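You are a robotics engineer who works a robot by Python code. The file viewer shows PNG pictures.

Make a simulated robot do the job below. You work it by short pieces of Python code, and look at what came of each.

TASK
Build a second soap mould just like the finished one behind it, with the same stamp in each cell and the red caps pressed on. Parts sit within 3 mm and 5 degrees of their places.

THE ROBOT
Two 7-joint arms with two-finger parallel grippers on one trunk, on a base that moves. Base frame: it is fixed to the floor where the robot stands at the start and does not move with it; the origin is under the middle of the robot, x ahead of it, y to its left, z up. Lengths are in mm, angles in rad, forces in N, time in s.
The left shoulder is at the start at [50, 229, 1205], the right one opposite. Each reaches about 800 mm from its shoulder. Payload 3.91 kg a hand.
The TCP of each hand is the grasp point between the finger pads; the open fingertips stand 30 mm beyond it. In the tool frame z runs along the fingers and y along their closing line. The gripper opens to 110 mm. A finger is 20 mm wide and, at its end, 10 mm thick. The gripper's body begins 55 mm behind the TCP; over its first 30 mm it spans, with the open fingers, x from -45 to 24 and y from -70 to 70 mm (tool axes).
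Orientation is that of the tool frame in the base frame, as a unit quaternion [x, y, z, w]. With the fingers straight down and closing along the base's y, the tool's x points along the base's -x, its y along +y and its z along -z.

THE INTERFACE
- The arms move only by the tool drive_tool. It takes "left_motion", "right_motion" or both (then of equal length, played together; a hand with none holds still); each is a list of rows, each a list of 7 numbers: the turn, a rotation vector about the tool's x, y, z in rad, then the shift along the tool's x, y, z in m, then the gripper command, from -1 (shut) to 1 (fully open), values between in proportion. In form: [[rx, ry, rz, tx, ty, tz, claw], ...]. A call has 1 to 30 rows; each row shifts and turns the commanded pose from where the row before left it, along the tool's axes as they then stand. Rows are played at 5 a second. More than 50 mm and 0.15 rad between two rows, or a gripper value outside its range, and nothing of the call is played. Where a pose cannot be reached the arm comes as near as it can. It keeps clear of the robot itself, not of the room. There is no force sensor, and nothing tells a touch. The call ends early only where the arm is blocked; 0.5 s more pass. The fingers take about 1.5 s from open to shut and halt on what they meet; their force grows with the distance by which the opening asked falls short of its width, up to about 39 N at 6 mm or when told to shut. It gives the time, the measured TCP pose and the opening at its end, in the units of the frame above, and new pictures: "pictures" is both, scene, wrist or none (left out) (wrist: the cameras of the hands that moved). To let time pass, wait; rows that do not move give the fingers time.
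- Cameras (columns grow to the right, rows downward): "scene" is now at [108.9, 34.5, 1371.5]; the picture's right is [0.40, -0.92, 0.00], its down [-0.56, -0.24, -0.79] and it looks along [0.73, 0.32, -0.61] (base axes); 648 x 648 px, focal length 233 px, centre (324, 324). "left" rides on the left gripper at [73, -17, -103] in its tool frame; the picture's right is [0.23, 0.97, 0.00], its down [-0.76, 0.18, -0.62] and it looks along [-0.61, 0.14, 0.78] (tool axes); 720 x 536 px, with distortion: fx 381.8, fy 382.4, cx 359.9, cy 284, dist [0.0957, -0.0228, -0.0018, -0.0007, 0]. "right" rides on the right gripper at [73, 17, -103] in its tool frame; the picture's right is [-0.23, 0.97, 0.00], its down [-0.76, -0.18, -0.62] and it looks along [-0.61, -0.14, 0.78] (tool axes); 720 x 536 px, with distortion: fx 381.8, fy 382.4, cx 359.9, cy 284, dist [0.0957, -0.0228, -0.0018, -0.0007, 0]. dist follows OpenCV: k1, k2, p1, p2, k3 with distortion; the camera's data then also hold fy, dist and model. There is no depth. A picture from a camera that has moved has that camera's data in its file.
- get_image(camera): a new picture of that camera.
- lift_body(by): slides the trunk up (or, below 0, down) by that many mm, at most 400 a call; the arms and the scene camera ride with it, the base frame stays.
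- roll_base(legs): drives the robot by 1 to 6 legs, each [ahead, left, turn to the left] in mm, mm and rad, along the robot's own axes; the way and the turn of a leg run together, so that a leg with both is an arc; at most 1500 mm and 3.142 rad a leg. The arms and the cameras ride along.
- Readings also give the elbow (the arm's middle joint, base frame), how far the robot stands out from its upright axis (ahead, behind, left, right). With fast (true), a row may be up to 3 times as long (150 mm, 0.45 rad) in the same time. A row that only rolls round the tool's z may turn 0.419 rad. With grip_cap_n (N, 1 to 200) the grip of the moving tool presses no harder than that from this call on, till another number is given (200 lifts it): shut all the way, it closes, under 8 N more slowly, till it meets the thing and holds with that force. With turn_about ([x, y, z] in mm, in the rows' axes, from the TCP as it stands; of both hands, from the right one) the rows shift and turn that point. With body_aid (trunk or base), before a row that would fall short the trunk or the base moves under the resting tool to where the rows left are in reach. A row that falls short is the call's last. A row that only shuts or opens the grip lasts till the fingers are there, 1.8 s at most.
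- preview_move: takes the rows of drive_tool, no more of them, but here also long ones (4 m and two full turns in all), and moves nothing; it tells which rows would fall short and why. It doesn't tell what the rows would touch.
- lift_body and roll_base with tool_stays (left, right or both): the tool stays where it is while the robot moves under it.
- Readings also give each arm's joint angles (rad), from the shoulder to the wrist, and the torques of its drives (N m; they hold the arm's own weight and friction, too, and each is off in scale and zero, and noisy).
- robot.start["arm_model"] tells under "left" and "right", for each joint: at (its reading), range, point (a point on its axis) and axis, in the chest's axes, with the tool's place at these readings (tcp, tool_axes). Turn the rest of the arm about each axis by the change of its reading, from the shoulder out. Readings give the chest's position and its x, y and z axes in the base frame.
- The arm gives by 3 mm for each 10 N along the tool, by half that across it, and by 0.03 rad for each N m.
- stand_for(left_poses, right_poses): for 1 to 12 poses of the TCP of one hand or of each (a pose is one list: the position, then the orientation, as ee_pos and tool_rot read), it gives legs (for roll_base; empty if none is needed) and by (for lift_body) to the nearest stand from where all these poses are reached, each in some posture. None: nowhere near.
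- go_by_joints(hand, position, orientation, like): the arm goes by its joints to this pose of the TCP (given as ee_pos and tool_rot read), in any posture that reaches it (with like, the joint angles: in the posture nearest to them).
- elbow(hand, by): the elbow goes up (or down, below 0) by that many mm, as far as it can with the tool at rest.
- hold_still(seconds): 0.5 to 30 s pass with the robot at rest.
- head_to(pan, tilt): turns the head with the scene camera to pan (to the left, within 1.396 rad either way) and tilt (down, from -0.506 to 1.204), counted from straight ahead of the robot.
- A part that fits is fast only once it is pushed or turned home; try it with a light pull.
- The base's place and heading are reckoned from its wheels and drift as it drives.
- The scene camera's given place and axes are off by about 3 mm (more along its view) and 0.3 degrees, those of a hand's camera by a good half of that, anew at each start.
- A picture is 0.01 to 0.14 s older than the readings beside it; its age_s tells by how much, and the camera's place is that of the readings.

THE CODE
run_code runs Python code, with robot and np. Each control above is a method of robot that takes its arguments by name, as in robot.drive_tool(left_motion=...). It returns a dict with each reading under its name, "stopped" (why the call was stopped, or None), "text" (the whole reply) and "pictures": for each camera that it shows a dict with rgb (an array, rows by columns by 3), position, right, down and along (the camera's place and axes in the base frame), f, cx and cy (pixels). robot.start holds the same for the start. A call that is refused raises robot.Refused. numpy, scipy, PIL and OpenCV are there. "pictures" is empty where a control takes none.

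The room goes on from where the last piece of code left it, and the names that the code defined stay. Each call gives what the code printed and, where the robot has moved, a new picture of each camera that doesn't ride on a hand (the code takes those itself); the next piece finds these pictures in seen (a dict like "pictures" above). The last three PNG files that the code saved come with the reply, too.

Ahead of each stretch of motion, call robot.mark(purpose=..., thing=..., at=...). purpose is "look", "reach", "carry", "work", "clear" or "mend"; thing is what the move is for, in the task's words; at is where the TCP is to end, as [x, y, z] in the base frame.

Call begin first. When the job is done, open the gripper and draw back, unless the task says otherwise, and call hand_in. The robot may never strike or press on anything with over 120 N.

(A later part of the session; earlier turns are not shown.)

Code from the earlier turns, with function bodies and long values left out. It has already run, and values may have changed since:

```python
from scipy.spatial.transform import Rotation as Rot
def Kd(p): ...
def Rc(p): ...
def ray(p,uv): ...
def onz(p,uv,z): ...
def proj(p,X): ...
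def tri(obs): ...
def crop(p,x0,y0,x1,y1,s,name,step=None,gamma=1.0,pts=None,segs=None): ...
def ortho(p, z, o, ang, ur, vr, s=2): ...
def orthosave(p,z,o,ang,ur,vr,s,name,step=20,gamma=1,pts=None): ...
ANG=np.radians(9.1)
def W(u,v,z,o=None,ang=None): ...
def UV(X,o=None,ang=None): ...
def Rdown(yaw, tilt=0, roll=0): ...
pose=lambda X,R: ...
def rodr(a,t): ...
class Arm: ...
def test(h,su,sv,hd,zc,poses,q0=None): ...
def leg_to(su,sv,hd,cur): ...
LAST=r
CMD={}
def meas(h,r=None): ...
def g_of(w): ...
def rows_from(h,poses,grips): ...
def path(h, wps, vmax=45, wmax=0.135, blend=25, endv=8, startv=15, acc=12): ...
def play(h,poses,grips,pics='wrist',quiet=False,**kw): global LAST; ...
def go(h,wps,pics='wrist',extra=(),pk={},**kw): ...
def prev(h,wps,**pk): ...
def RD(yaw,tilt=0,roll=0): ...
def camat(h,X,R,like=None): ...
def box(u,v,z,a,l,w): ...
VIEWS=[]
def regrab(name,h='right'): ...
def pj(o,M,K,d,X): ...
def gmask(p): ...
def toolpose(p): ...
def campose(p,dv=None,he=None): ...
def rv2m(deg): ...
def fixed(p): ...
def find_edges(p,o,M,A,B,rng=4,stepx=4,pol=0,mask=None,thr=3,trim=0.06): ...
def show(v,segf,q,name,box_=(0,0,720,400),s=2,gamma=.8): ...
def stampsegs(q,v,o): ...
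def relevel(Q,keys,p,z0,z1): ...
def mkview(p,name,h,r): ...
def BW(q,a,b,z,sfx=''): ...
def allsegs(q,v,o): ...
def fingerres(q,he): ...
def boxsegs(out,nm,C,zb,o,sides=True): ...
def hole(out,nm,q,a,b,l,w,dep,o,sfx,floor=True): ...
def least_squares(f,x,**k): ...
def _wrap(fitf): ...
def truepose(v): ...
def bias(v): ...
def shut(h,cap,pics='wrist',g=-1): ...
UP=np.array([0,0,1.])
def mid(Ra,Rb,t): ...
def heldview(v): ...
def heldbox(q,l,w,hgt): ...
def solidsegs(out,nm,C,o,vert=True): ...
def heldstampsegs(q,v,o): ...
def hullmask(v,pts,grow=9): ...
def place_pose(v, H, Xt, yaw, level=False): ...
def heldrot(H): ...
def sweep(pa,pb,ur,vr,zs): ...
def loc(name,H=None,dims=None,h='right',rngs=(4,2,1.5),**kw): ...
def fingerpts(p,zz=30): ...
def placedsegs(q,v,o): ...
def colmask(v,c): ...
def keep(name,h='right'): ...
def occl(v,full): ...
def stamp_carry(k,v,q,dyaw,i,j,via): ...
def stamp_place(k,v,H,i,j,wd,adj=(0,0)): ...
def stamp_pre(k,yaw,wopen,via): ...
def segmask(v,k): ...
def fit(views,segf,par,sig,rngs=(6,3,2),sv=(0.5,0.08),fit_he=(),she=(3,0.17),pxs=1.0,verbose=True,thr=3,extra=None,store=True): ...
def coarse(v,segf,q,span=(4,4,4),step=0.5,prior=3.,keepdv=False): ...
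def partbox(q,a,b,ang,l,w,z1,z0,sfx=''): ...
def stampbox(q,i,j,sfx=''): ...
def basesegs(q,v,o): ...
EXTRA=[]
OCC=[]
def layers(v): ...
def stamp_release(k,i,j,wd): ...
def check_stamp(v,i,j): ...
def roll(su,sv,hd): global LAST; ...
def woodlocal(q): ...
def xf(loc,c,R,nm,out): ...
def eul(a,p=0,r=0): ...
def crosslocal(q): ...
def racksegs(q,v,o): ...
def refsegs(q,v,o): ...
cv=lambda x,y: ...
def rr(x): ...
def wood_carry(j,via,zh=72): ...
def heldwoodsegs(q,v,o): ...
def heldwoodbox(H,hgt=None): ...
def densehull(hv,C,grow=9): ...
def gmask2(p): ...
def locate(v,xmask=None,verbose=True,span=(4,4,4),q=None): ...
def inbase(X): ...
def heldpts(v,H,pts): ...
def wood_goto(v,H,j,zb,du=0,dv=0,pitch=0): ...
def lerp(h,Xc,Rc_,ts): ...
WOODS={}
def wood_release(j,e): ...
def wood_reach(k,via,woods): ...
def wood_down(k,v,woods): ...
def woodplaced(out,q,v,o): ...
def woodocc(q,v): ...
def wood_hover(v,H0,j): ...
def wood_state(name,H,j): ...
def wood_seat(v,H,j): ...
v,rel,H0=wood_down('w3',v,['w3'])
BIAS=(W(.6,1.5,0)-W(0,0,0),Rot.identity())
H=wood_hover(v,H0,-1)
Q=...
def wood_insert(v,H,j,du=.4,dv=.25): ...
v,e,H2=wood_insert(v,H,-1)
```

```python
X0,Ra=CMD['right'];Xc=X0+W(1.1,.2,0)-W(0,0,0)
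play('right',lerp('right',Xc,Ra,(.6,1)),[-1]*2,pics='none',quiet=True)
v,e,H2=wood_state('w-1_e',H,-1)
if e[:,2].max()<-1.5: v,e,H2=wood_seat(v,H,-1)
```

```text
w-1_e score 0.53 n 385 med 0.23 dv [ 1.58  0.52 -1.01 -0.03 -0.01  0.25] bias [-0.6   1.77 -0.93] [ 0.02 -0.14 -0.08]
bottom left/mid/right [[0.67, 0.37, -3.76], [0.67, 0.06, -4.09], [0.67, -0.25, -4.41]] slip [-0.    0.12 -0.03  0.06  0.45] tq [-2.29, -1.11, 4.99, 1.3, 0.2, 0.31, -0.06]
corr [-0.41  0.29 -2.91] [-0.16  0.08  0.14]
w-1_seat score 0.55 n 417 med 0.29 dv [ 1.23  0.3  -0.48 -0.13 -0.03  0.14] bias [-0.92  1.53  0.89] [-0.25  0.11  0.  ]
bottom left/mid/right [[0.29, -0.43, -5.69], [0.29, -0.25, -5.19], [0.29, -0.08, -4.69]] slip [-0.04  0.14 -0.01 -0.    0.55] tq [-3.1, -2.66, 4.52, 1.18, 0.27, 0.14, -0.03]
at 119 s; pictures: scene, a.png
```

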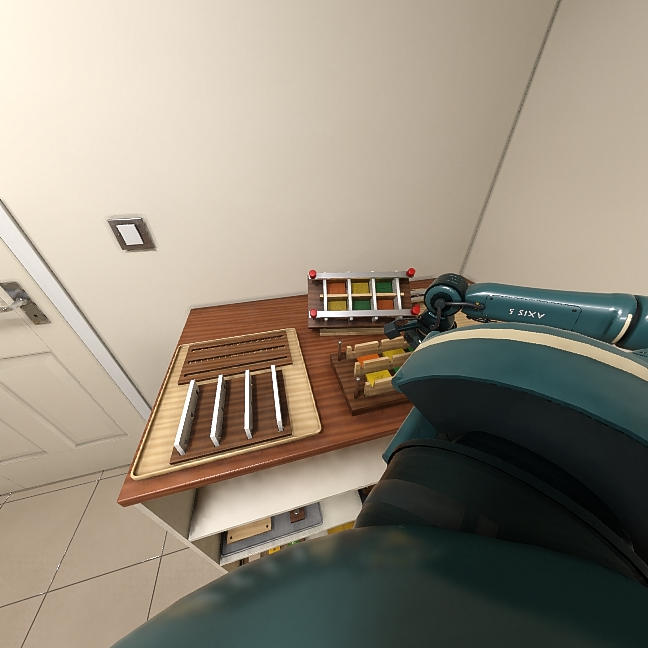

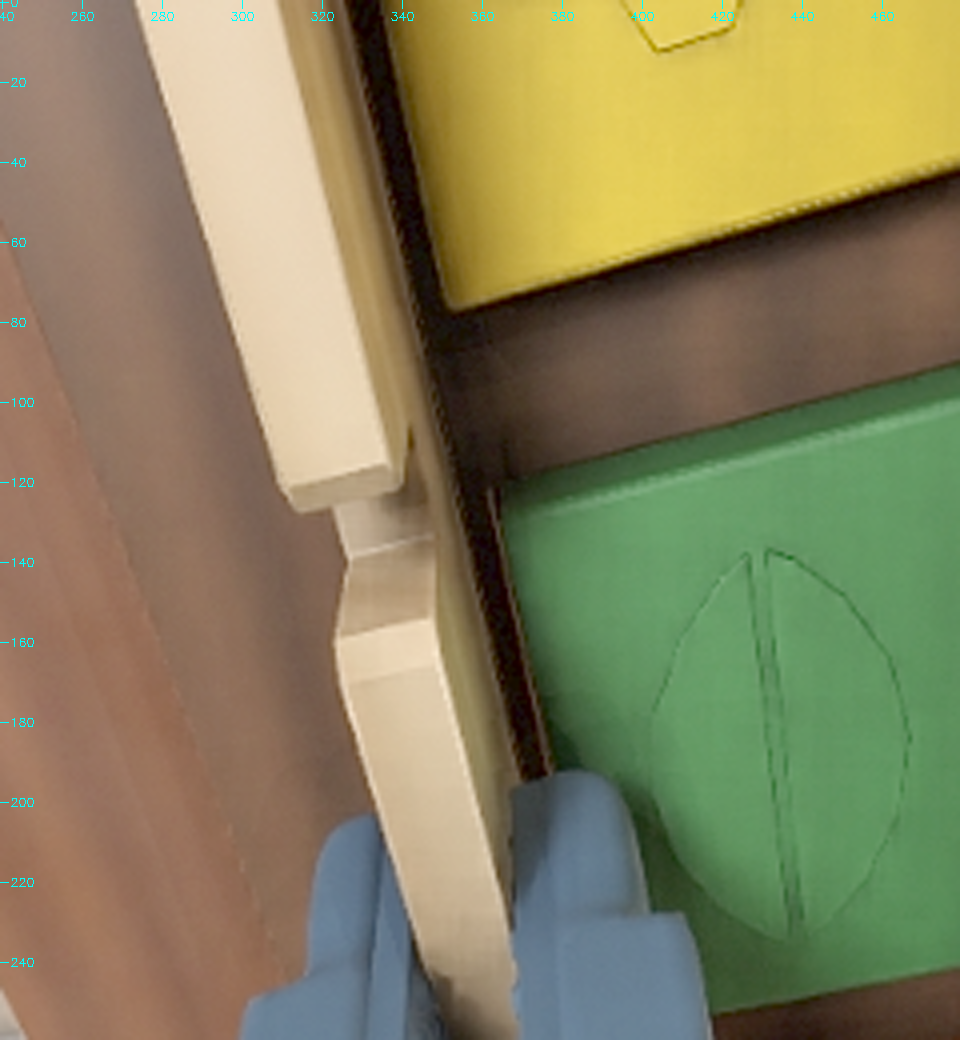

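```python
vr=wood_release(-1,e)
def white_reach(k,via,whites,bias0=(0,1.5,0)):
    X0,Ra=CMD['right'];Rg=RD(Q[k+'a']);Xg=W(Q[k+'u']-bias0[0],Q[k+'v']-30-bias0[1],Q['cz']+10-bias0[2])
    robot.mark(purpose='reach',thing='white cross divider',at=Xg.tolist())
    go('right',[(X0+60*UP,Ra,None)]+[(W(*p[:3]),mid(Ra,Rg,p[3]),g_of(26)) for p in via]+[(Xg+72*UP,Rg,g_of(26)),(Xg+34*UP,Rg,None,25)],pics='none',pk=dict(blend=25,endv=8))
    v=keep(k+'_pre');v['whites']=whites;v['sv']=(1.5,.15);print(coarse(v,racksegs,Q));fit([v],racksegs,Q,{},rngs=(2.5,1.5))
    X,R=truepose(v);print('TCP rel',UV(X)-[Q[k+'u'],Q[k+'v'],Q['cz']],np.degrees((R*RD(Q[k+'a']).inv()).as_rotvec()));show(v,racksegs,Q,'a.png');return v
prev('right',[(W(-14,-62,1055),RD(-90),None),(W(-328,-44,1050),RD(0),None),(W(-328,-44,972),RD(0),None),(W(-328,-44,1070),RD(0),None),(W(98,-31,1070),RD(0.3),None),(W(98,-31,990),RD(0.3),None)])
v=white_reach('c1',[(-200,-48,1056,.65)],['c1','c2','c3'])
```

```text
t=119.1 rows=2 uvz [-13.15 -63.11 989.3 ] err uvz [-2.15 -1.06 -0.2 ] rot err deg [-0.38  0.22 -0.17] w 24.2 q [ 1.48  2.24 -1.64  2.33 -1.62  1.44 -0.88] elbow [ 160. -304. 1220.] chest z 1207.2
31 every row is in reach
t=123.0 rows=17 uvz [-329.76  -44.3  1004.  ] err uvz [-1.24  0.7  -2.18] rot err deg [-0.01  0.11 -0.09] w 25.7 q [ 1.44  1.05 -1.48  2.19 -1.63  1.59 -1.41] elbow [ -29.  -12. 1192.] chest z 1211.0
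(array([-1.5, -1.5,  0.5]), 0.93)

   c1_pre 261 med 0.17 dv [-1.74 -1.03 -0.33  0.07 -0.05  0.11]
TCP rel [ -0.76 -32.15  42.31] [0.05 0.08 0.01]
at 123 s; pictures: scene, b.png, a.png
```

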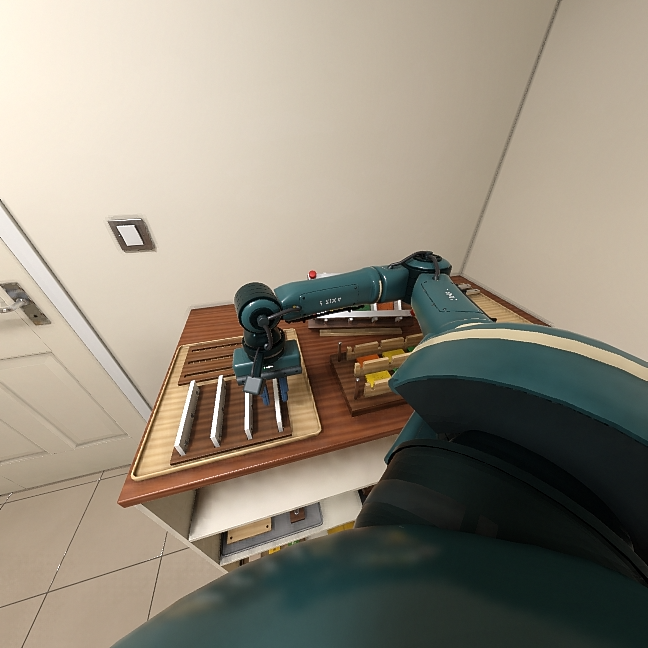

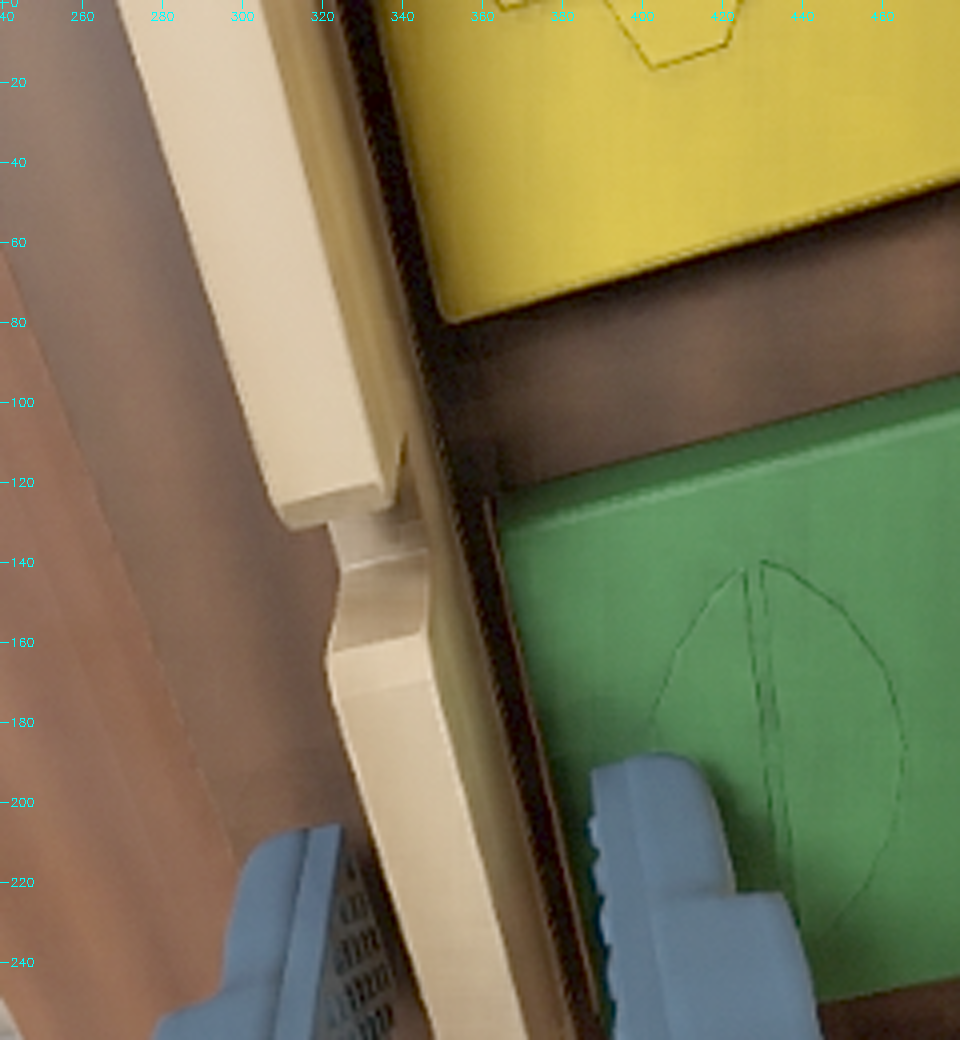

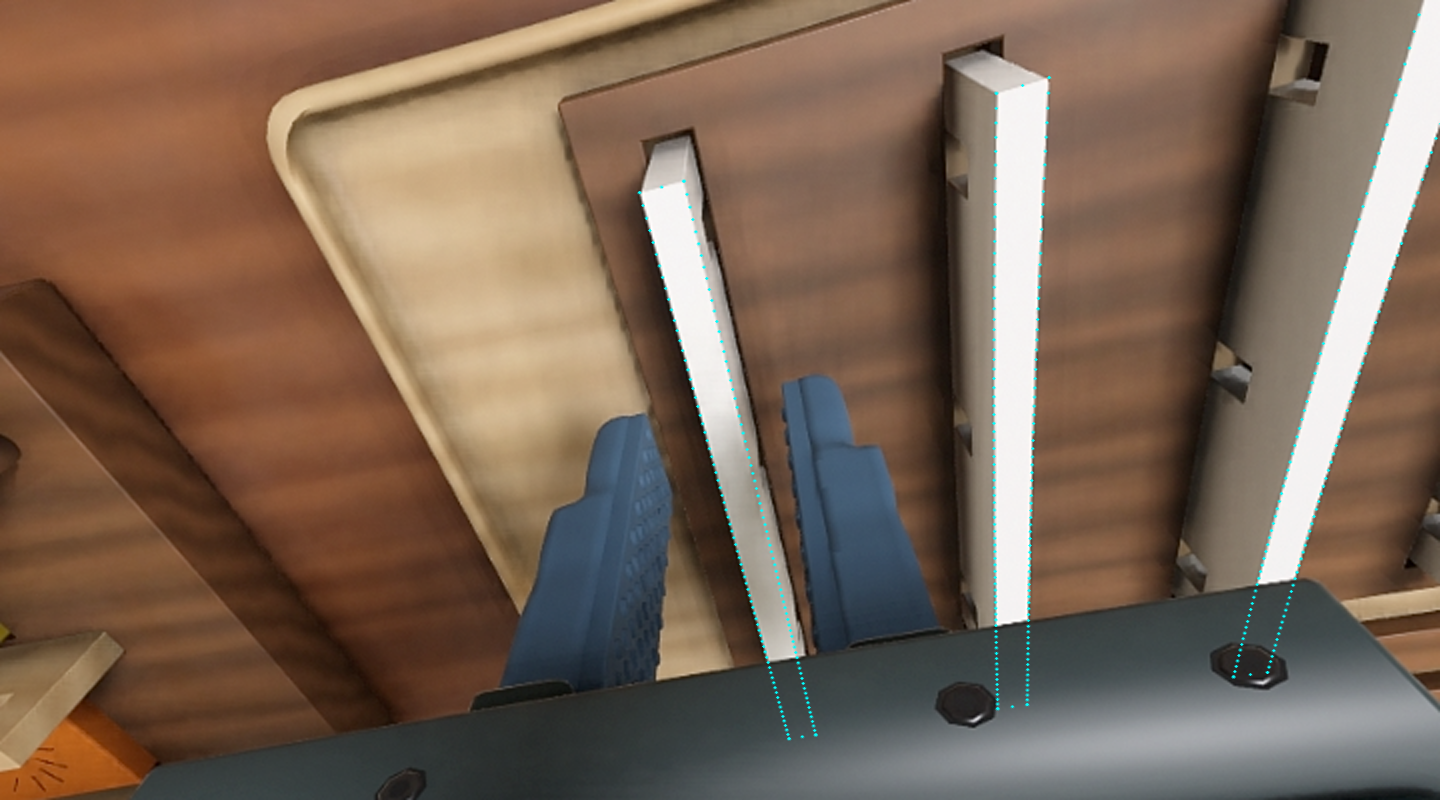

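```python
def white_down(k,v,whites):
    dX,dR=bias(v);Rg=dR.inv()*RD(Q[k+'a']);Xg=W(Q[k+'u']-.3,Q[k+'v']-30,Q['cz']+10.5)-dX
    go('right',[(Xg+18*UP,Rg,None,16),(Xg,Rg,None,12)],pics='none',pk=dict(blend=6,endv=5),quiet=True)
    v=keep(k+'_at');v['whites']=whites;v['sv']=(1.5,.15);coarse(v,racksegs,Q);fit([v],racksegs,Q,{},rngs=(2.5,1.5))
    X,R=truepose(v);rel=UV(X)-[Q[k+'u'],Q[k+'v'],Q['cz']];print('TCP rel',rel,np.degrees((R*RD(Q[k+'a']).inv()).as_rotvec()))
    B=Rot.from_euler('z',ANG-np.pi/2);G=B.inv()*RD(0)*R.inv()*B*Rot.from_euler('z',Q[k+'a'],degrees=True);a,r_,p_=G.as_euler('zyx',degrees=True)
    c=(B.inv()*RD(0)*R.inv()*B).apply(-rel)
    return v,rel,{'hu':.3,'hv':c[1],'hz':c[2],'ha':0,'hp':p_,'hr':0}
Q['ch']=39
def heldwhitebox(H): return heldbox(H,Q['ct'],Q['cl'],Q['ch'])
def heldwhitesegs(q,v,o):
    C=heldbox(q,q['ct'],q['cl'],q['ch']);M_=C[1]+.4*(C[2]-C[1]);M2=C[0]+.4*(C[3]-C[0])
    return {'ht0':(C[0],C[1],-1),'ht1':(C[1],M_,-1),'ht3':(M2,C[0],-1),'hb0':(C[4],C[5],-1),'hv1':(C[1],C[5])}
def white_carry(i,via):
    r=shut('right',200,'none');assert 5<r['right_width']<9
    X0,Ra=CMD['right'];Xp=BW(Q,i*37,-30,0)-BIAS[0];Rp=RD(Q['ba'])
    robot.mark(purpose='carry',thing='white cross divider',at=(Xp+50*UP).tolist())
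    wps=[(X0+14*UP,Ra,None,12),(X0+85*UP,Ra,None,35)]+[(W(*p),Rp,None) for p in via]+[(Xp+130*UP,Rp,None),(Xp+96*UP,Rp,None,16)]
    go('right',wps,pics='none',pk=dict(blend=28,endv=5,startv=6))
    return keep('c%d_hov'%i)
CROSS={}
def crossbox(q,i,sfx=''): return partbox(q,i*37+q['C%du'%i],q['C%dv'%i],q['C%da'%i],q['ct'],q['cl'],q['hc'],0,sfx)
def crossplaced(out,q,v,o):
    for i in v.get('cross_in',[]):
        C=crossbox(q,i,v['base'])
        for j in range(4): out['C%d_%d'%(i,j)]=(C[j],C[(j+1)%4],-1)
def crossocc(q,v): return [(3,crossbox(q,i,v['base'])) for i in v.get('cross_in',[])]
Q['hc']=40;OCC[:]=[woodocc,crossocc];EXTRA[:]=[woodplaced,crossplaced]
def white_err(v,H,i):
    e=heldpts(v,H,[[0,-60,-39],[0,0,-39],[0,60,-39]])-[[i*37,-60,0],[i*37,0,0],[i*37,60,0]];print('bottom near/mid/far',e.round(2).tolist());return e
def white_hover(v,H0,i):
    hv=heldview(v);v['woods_in']=list(WOODS);v['cross_in']=list(CROSS)
    H=fit([hv],heldwhitesegs,{**Q,**H0},{'hu':.5,'hv':1,'hz':.5,'ha':.15,'hp':.2},rngs=(4,2,1.5))
    locate(v,densehull(hv,heldwhitebox(H)),span=(5,5,3));show(v,basesegs,Q,'b.png');show(hv,heldwhitesegs,H,'a.png',(260,40,420,260),5)
    white_err(v,H,i);return H
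v,rel,H0=white_down('c1',v,['c1','c2','c3']);print(H0)
assert abs(rel[0])<1.8
BIAS=(W(-.3,.5,0)-W(0,0,0),Rot.identity())
v=white_carry(3,[(-235,-40,1070)])
H=white_hover(v,H0,3)
```

```text
c1_at 150 med 0.22 dv [-1.78 -0.74 -0.44 -0.02  0.    0.06]
TCP rel [  1.34 -29.26  12.34] [ 0.03  0.21 -0.  ]
{'hu': 0.3, 'hv': np.float64(29.308384285956063), 'hz': np.float64(-12.239488841060362), 'ha': 0, 'hp': np.float64(0.20261417723007344), 'hr': 0}
t=124.8 rows=1 uvz [-328.41  -40.97  975.4 ] err uvz [-0.36  1.88  1.03] rot err deg [0.14 0.31 0.04] w 6.9 q [ 1.38  1.06 -1.51  2.18 -1.71  1.53 -1.43] elbow [ -26.  -15. 1178.] chest z 1211.0
t=128.9 rows=17 uvz [  96.92  -29.7  1038.7 ] err uvz [-0.89  1.2   0.3 ] rot err deg [ 0.1   0.24 -0.09] w 6.9 q [ 1.58  2.31 -1.49  1.98 -1.54  1.65 -2.87] elbow [ 162. -323. 1204.] chest z 1204.4
hu=0.18±0.16 hv=29.43±0.13 hz=-12.35±0.47 ha=-0.03±0.13 hp=0.15±0.16
   held 56 med 0.14 dv [-0. -0.  0. -0. -0.  0.]
c3_hov score 0.83 n 491 med 0.23 dv [-0.5  -1.62 -2.26  0.09 -0.25  0.21] bias [ 1.43  0.67 -2.07] [ 0.13 -0.08  0.12]
bottom near/mid/far [[1.83, -0.21, 42.36], [1.74, -0.21, 42.62], [1.65, -0.21, 42.89]]
at 129 s; pictures: scene, b.png, a.png
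```

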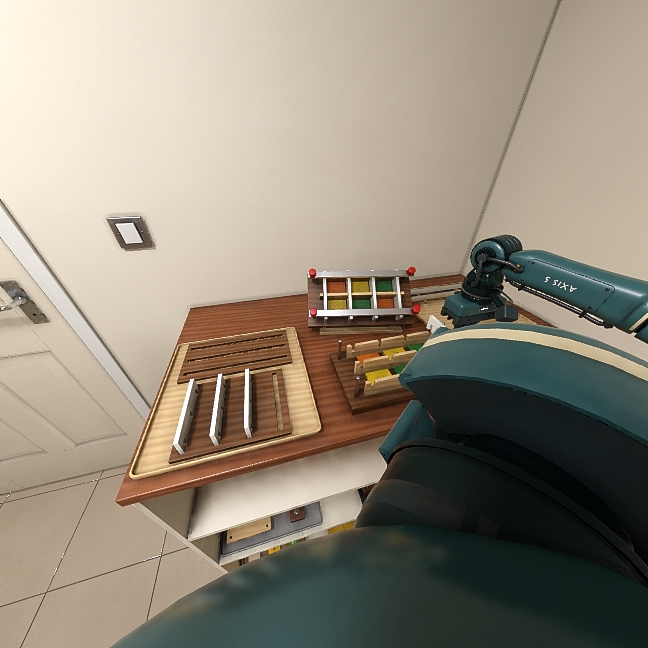

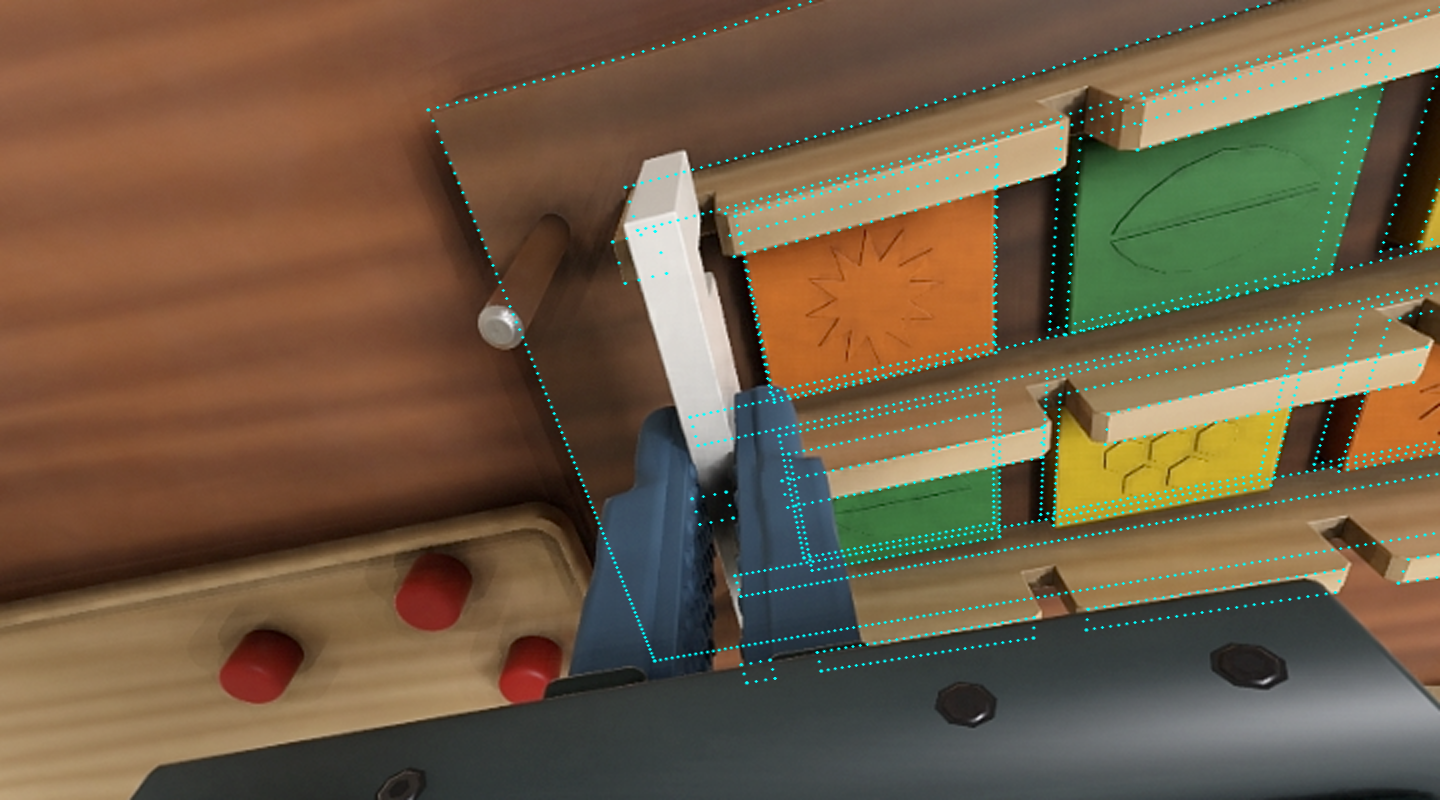

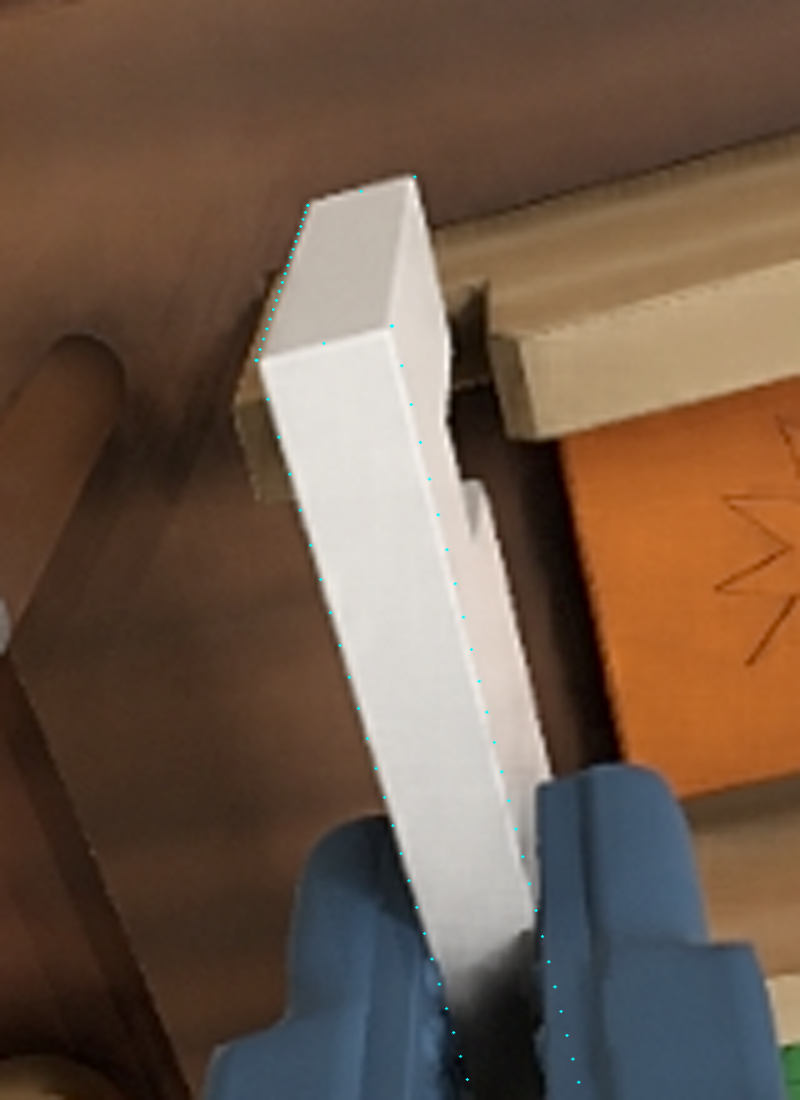

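```python
C3h=v
Q=fit([v]+[p for p in VIEWS if p['name'] in('w0_hov','w-1_hov')],basesegs,Q,{**{'W%d%s'%(j,s):(.1 if s=='a' else .4) for j in(-1,0,1) for s in 'uva'},'hw':.3},rngs=(2.5,1.5))
def white_goto(v,H,i,zb):
    du=np.mean([Q['W%du'%j] for j in(-1,0,1)]);dv=np.mean([Q['W%dv'%j]+np.radians(Q['W%da'%j])*i*37 for j in(-1,0,1)])
    Xc,Rc_=place_pose(v,H,BW(Q,i*37+du,dv,39+zb),Q['ba'],level=True)
    print('aim',round(du,2),round(dv,2),'corr',UV(Xc)-UV(CMD['right'][0]),np.degrees((Rc_*CMD['right'][1].inv()).as_rotvec()));return Xc,Rc_
def white_state(name,H,i):
    v=keep(name);hv=heldview(v);v['woods_in']=list(WOODS);v['cross_in']=list(CROSS)
    H2=fit([hv],heldwhitesegs,H,{'hu':.3,'hv':1,'hz':1,'ha':.2,'hp':1},rngs=(3,1.5),verbose=False)
    locate(v,densehull(hv,heldwhitebox(H)));e=white_err(v,H,i)
    print('slip',np.array([H2[s]-H[s] for s in('hu','hv','hz','ha','hp')]),'tq',LAST['right_joint torques'])
    crop(v,220,20,520,280,4,'a.png',gamma=.8);return v,e,H2
Xc,Rc_=white_goto(v,H,3,24)
play('right',[(Xc+z*UP,Rc_) for z in(16,10,4,0)],[-1]*4,pics='none',quiet=True)
v,e,H2=white_state('c3_a',H,3)
```

```text
W-1u=-0.04±0.15 W-1v=0.14±0.11 W-1a=0.07±0.06 W0u=-0.19±0.10 W0v=0.65±0.09 W0a=0.12±0.06 W1u=0.23±0.12 W1v=0.60±0.09 W1a=0.01±0.06 hw=40.16±0.14
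   c3_hov 488 med 0.18 dv [ 0.11 -1.21 -2.41 -0.04 -0.03  0.2 ]
   w0_hov 472 med 0.18 dv [ 0.65  0.73 -1.15  0.05  0.15  0.16]
   w-1_hov 428 med 0.16 dv [ 1.93  0.52 -0.38 -0.04  0.02  0.25]
aim -0.0 0.6 corr [ -1.59   0.37 -18.34] [-0.04  0.02 -0.08]
c3_a score 0.84 n 459 med 0.17 dv [ 0.29 -0.69 -0.02 -0.04 -0.18  0.25] bias [0.95 0.18 0.01] [-0.05  0.07  0.13]
bottom near/mid/far [[-0.1, -0.5, 26.2], [-0.12, -0.5, 26.26], [-0.15, -0.5, 26.32]]
slip [ 0.05  0.04 -0.28 -0.02 -0.15] tq [-3.36, -2.55, 6.36, 0.27, 0.05, 0.26, -0.05]
at 130 s; pictures: scene, a.png
```

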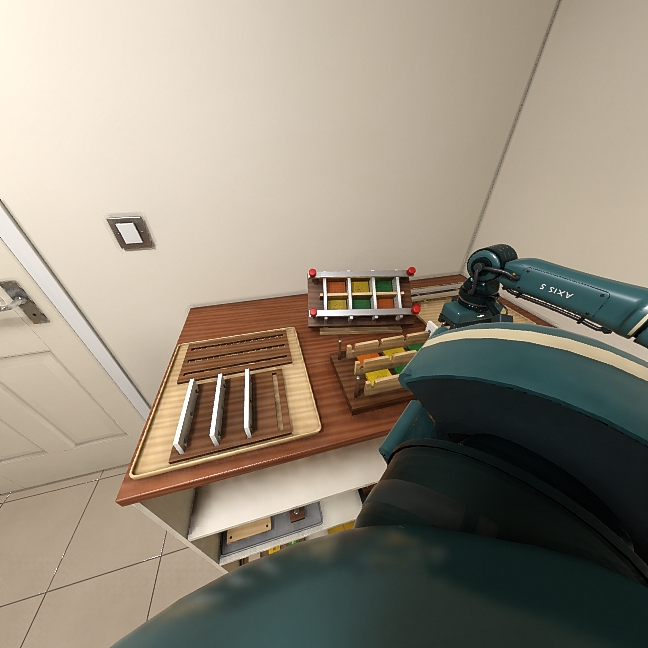

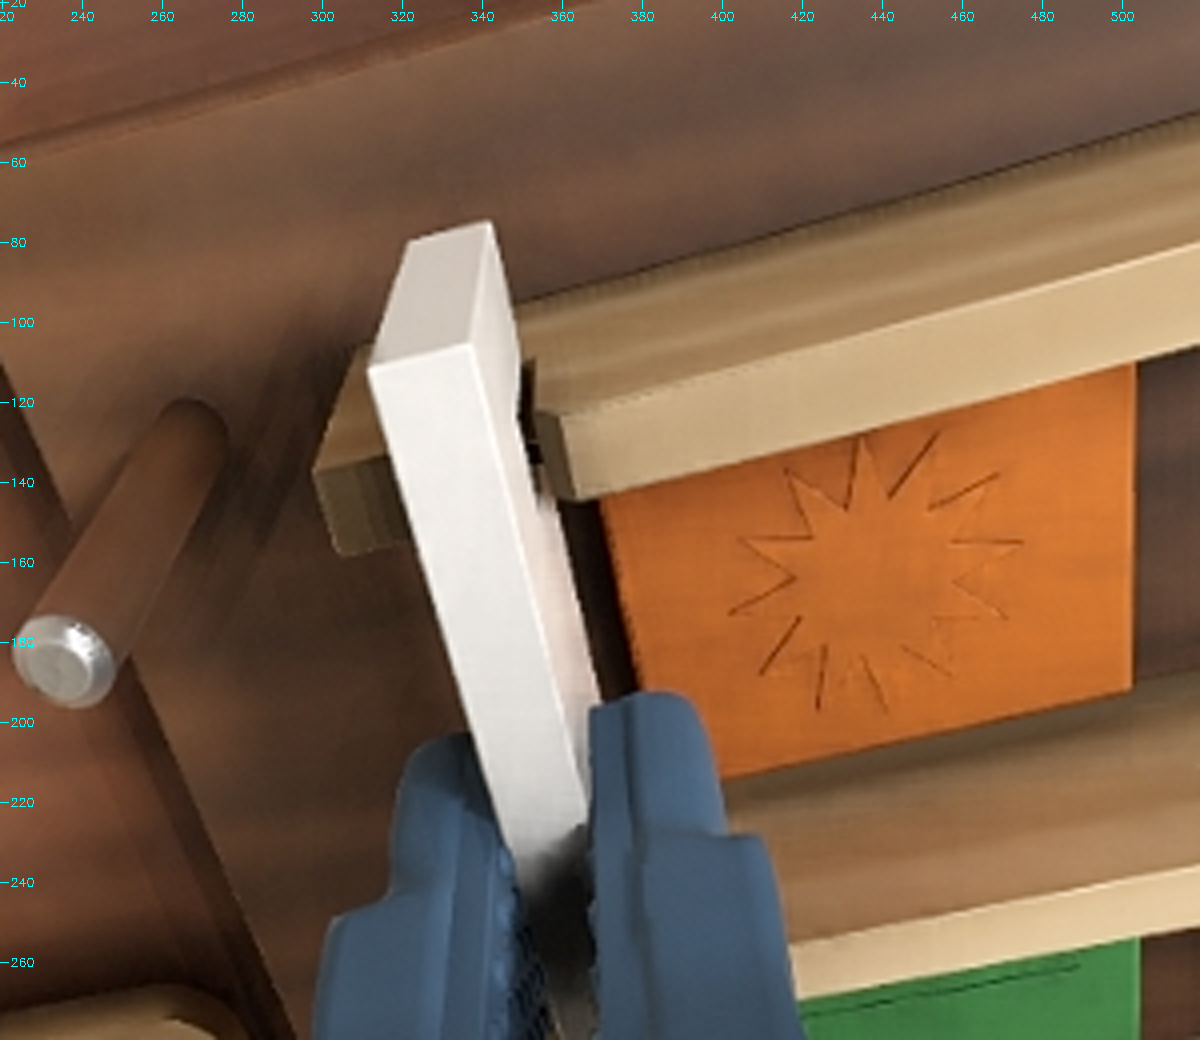

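```python
Xc,Rc_=white_goto(v,H,3,0.0)
play('right',[(Xc+z*UP,Rc_) for z in(23,19,13,7,2.5,0)],[-1]*6,pics='none',quiet=True)
v,e,H2=white_state('c3_b',H,3)
```

```text
aim -0.0 0.6 corr [  0.17   1.16 -26.23] [ 0.06  0.07 -0.02]
c3_b score 0.8 n 384 med 0.16 dv [-0.66 -0.5  -0.11  0.01 -0.25  0.05] bias [1.05 0.19 1.58] [-0.05 -0.12 -0.02]
bottom near/mid/far [[0.04, 0.78, 1.47], [0.2, 0.77, 1.66], [0.35, 0.77, 1.86]]
slip [ 0.09  0.09 -0.48 -0.02 -0.11] tq [-2.78, -2.43, 4.57, 1.19, 0.15, 0.25, -0.05]
at 132 s; pictures: scene, a.png
```

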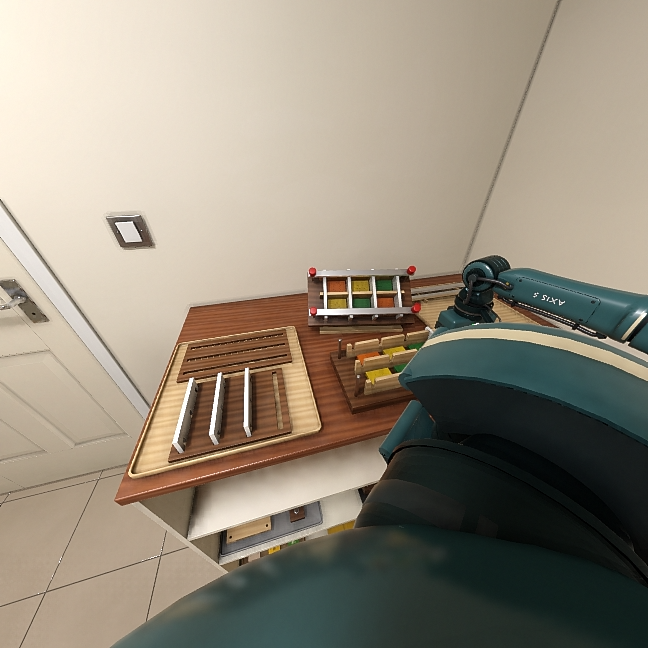

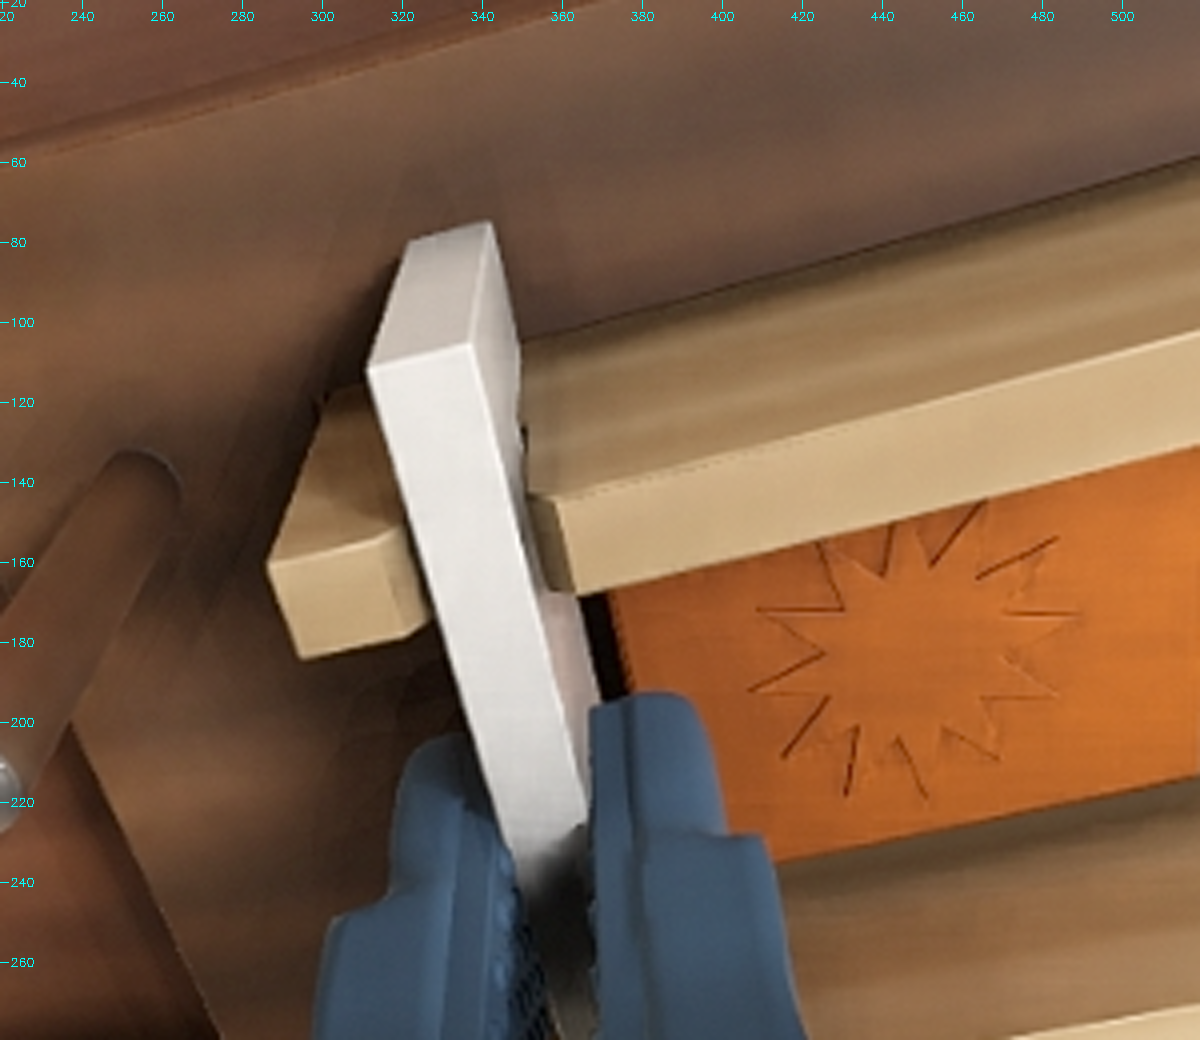

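```python
def white_release(i,e,H):
    Q.update({'C%du'%i:e[1,0],'C%dv'%i:e[1,1],'C%da'%i:-np.degrees((e[2,0]-e[0,0])/120)});CROSS[i]=True
    X0,Ra=CMD['right'];robot.mark(purpose='clear',thing='white cross divider',at=(X0+55*UP).tolist())
    play('right',[(X0+1.2*UP,Ra)]*2,[g_of(24)]*2,'none',quiet=True)
    v=keep('c%d_rel'%i);v['woods_in']=list(WOODS);v['cross_in']=list(CROSS);locate(v)
    q=fit([v],basesegs,Q,{'C%du'%i:.5,'C%dv'%i:.5,'C%da'%i:.2,'hc':1.5},rngs=(3,1.5));Q.update({k:q[k] for k in('C%du'%i,'C%dv'%i,'C%da'%i)})
    crop(v,220,20,520,280,4,'b.png',gamma=.8);return v
Q['hc']=40.4
vr=white_release(3,e,H)
v=white_reach('c2',[(-200,-42,1056,.65)],['c2','c3','c4'],bias0=(-.5,0,-.5))
```

```text
c3_rel score 0.81 n 462 med 0.18 dv [-0.54 -2.3  -1.13 -0.04 -0.26 -0.03] bias [ 0.6   0.33 -0.35] [-0.08 -0.12 -0.04]
C3u=0.41±0.16 C3v=0.84±0.23 C3a=-0.24±0.10 hc=39.48±0.90
   c3_rel 464 med 0.16 dv [-0.55 -2.31 -1.12 -0.04 -0.26 -0.05]
t=135.8 rows=16 uvz [-388.49  -40.47 1006.3 ] err uvz [-0.64  3.28 -0.38] rot err deg [ 0.11  0.01 -0.08] w 24.9 q [ 1.46  0.85 -1.47  2.05 -1.63  1.62 -1.35] elbow [ -91.    3. 1186.] chest z 1204.8
(array([-0.5, -2. ,  0.5]), 0.93)

   c2_pre 269 med 0.17 dv [-0.38 -1.24 -0.46 -0.03 -0.07  0.04]
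TCP rel [  1.16 -26.9   44.62] [ 0.05 -0.1  -0.07]
at 136 s; pictures: scene, b.png, a.png
```

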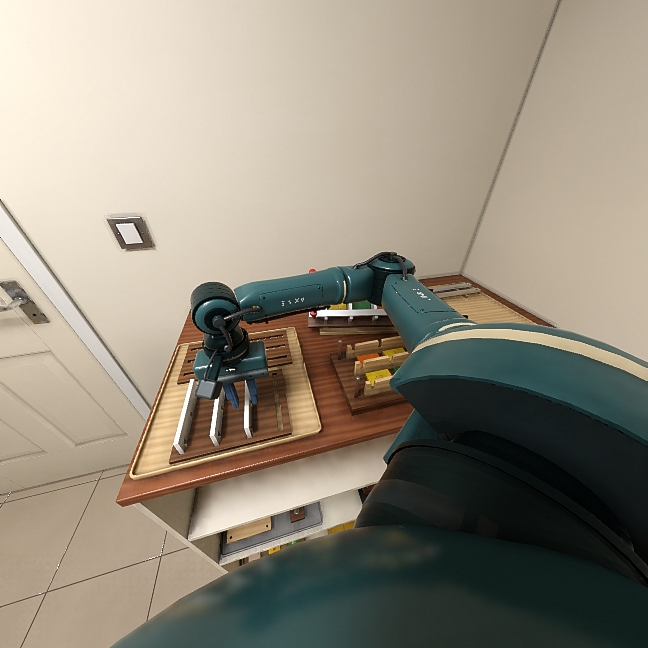

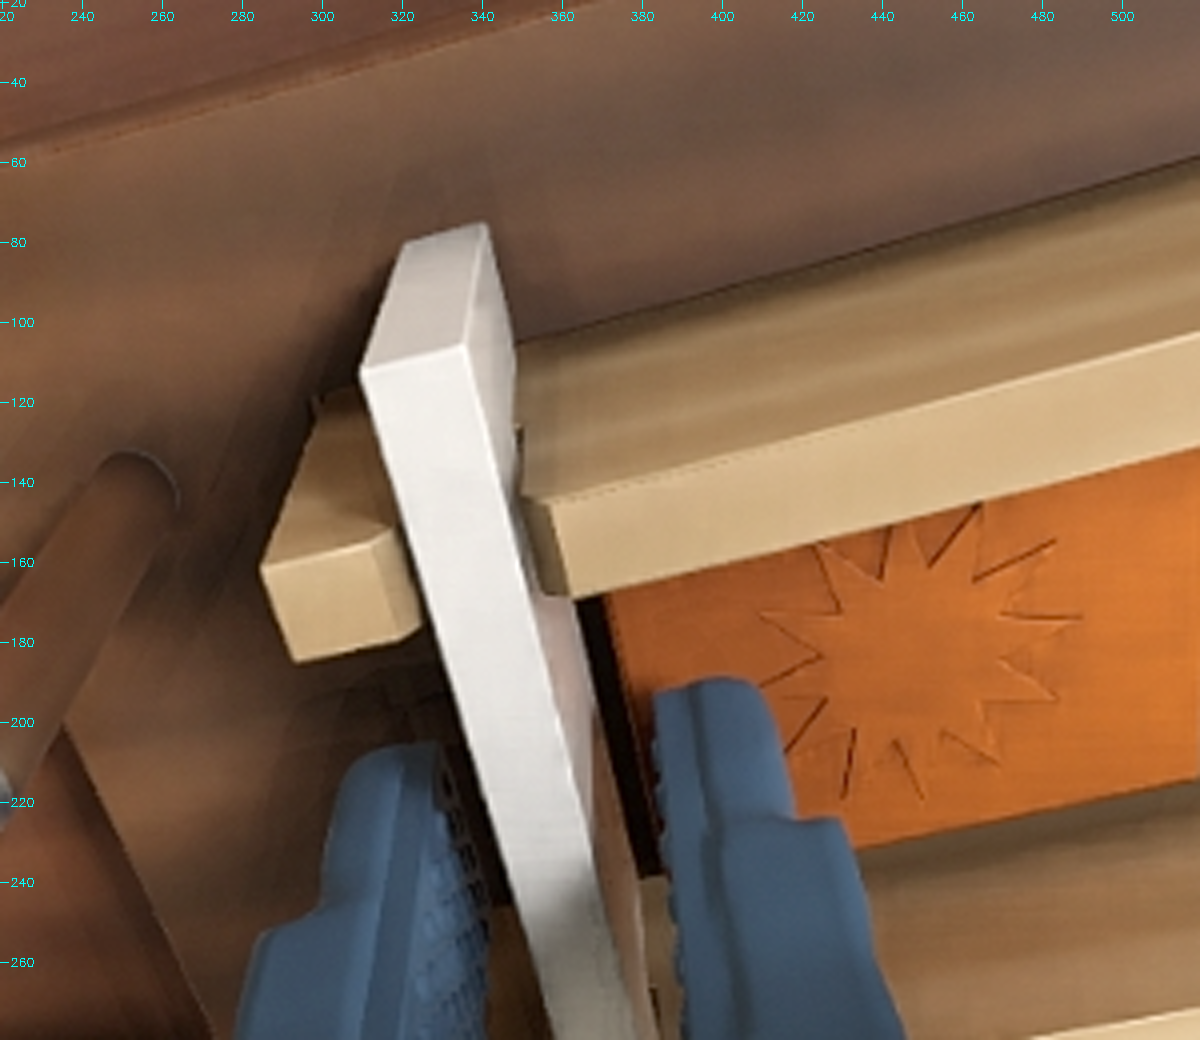

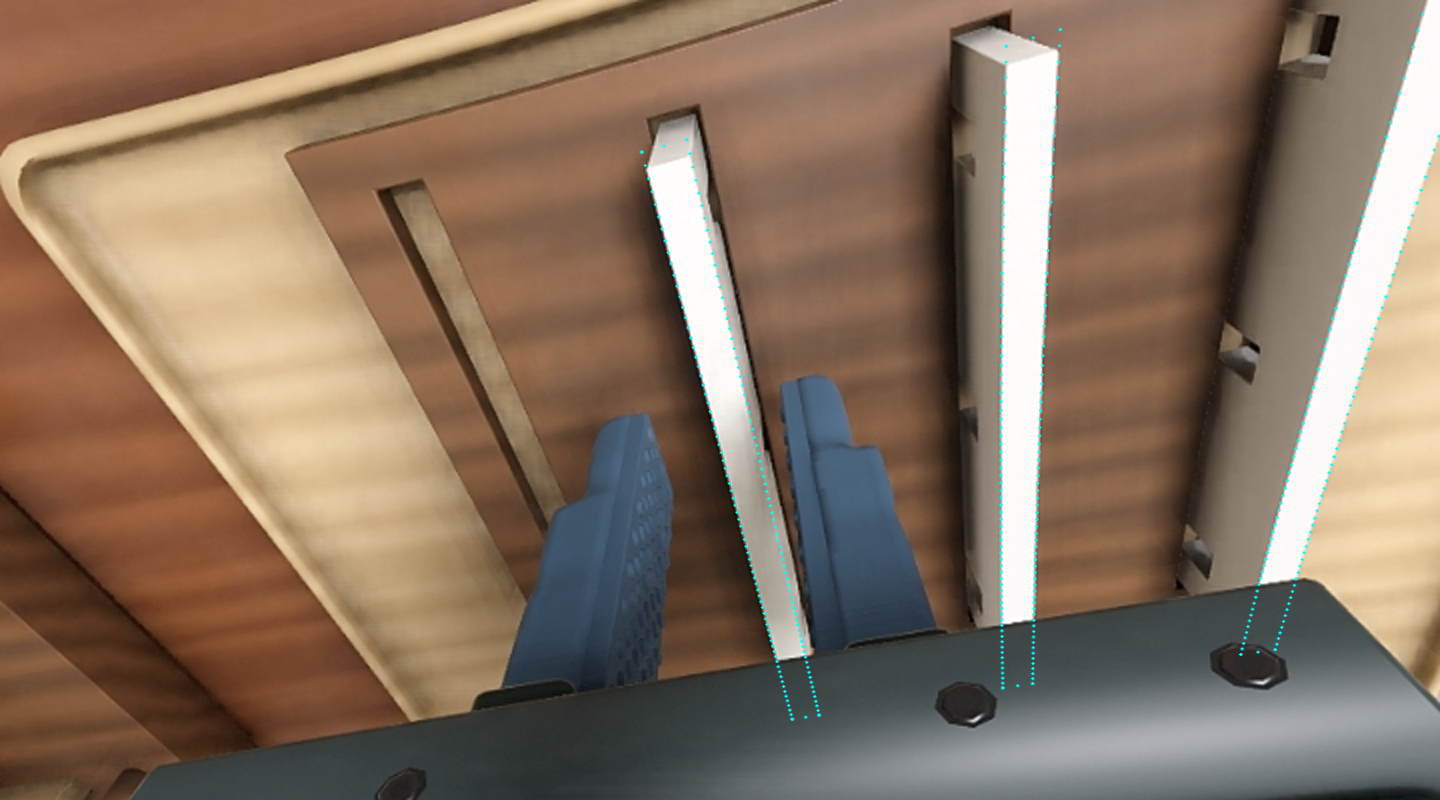

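```python
def racksegs(q,v,o):
    out={}
    for k in v.get('woods',[]): xf(woodlocal(q),np.array([q[k+'u'],q[k+'v'],q['wz']]),eul(q[k+'a']),k,out)
    for k in v.get('whites',[]):
        loc=crosslocal(q)
        for n in range(5): loc['e%d'%n]=loc['f0']
        xf(loc,np.array([q[k+'u'],q[k+'v'],q['cz']]),eul(q[k+'a']),k,out)
    return out
k='c2';print(coarse(v,racksegs,Q,(5,5,3)));fit([v],racksegs,Q,{},rngs=(2.5,1.5));print(UV(truepose(v)[0])-[Q[k+'u'],Q[k+'v'],Q['cz']]);show(v,racksegs,Q,'c.png',(280,0,560,150),4)
v,rel,H0=white_down('c2',v,['c2','c3','c4']);print(H0)
assert abs(rel[0])<1.9 and abs(rel[1]+30)<4
BIAS=(W(.5,.3,-1)-W(0,0,0),Rot.identity())
v=white_carry(1,[(-260,-40,1070)])
H=white_hover(v,H0,1)
```

```text
(array([-3., -2.,  0.]), 0.92)

   c2_pre 325 med 0.15 dv [-2.79 -1.63 -0.46 -0.03 -0.06  0.04]
[  1.17 -29.34  44.62]

   c2_at 216 med 0.11 dv [-2.14 -1.83 -0.58 -0.03  0.02  0.03]
TCP rel [  0.57 -32.4    9.17] [ 0.06 -0.04 -0.08]
{'hu': 0.3, 'hv': np.float64(32.3892855800484), 'hz': np.float64(-9.199116037240103), 'ha': 0, 'hp': np.float64(-0.0496764696664647), 'hr': 0}
t=137.5 rows=1 uvz [-389.29  -44.19  971.1 ] err uvz [ 0.03  0.22 -1.46] rot err deg [ 0.16 -0.08 -0.15] w 7.2 q [ 1.39  0.85 -1.51  2.04 -1.71  1.56 -1.35] elbow [ -88.    2. 1167.] chest z 1204.7
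t=141.5 rows=17 uvz [  23.32  -32.09 1039.2 ] err uvz [ 0.31 -1.03 -0.2 ] rot err deg [ 0.1   0.12 -0.2 ] w 7.2 q [ 1.54  2.23 -1.48  2.17 -1.52  1.61 -2.6 ] elbow [ 163. -299. 1218.] chest z 1208.4
hu=0.20±0.17 hv=32.48±0.14 hz=-9.31±0.47 ha=-0.03±0.14 hp=-0.10±0.16
   held 51 med 0.17 dv [-0. -0.  0. -0. -0.  0.]
c1_hov score 0.8 n 670 med 0.18 dv [-0.62 -0.5  -0.05  0.11 -0.13  0.12] bias [ 0.81 -0.94 -0.24] [ 0.23 -0.08 -0.1 ]
bottom near/mid/far [[0.24, 1.27, 48.5], [0.38, 1.27, 48.51], [0.52, 1.27, 48.53]]
at 142 s; pictures: scene, c.png, b.png, a.png
```

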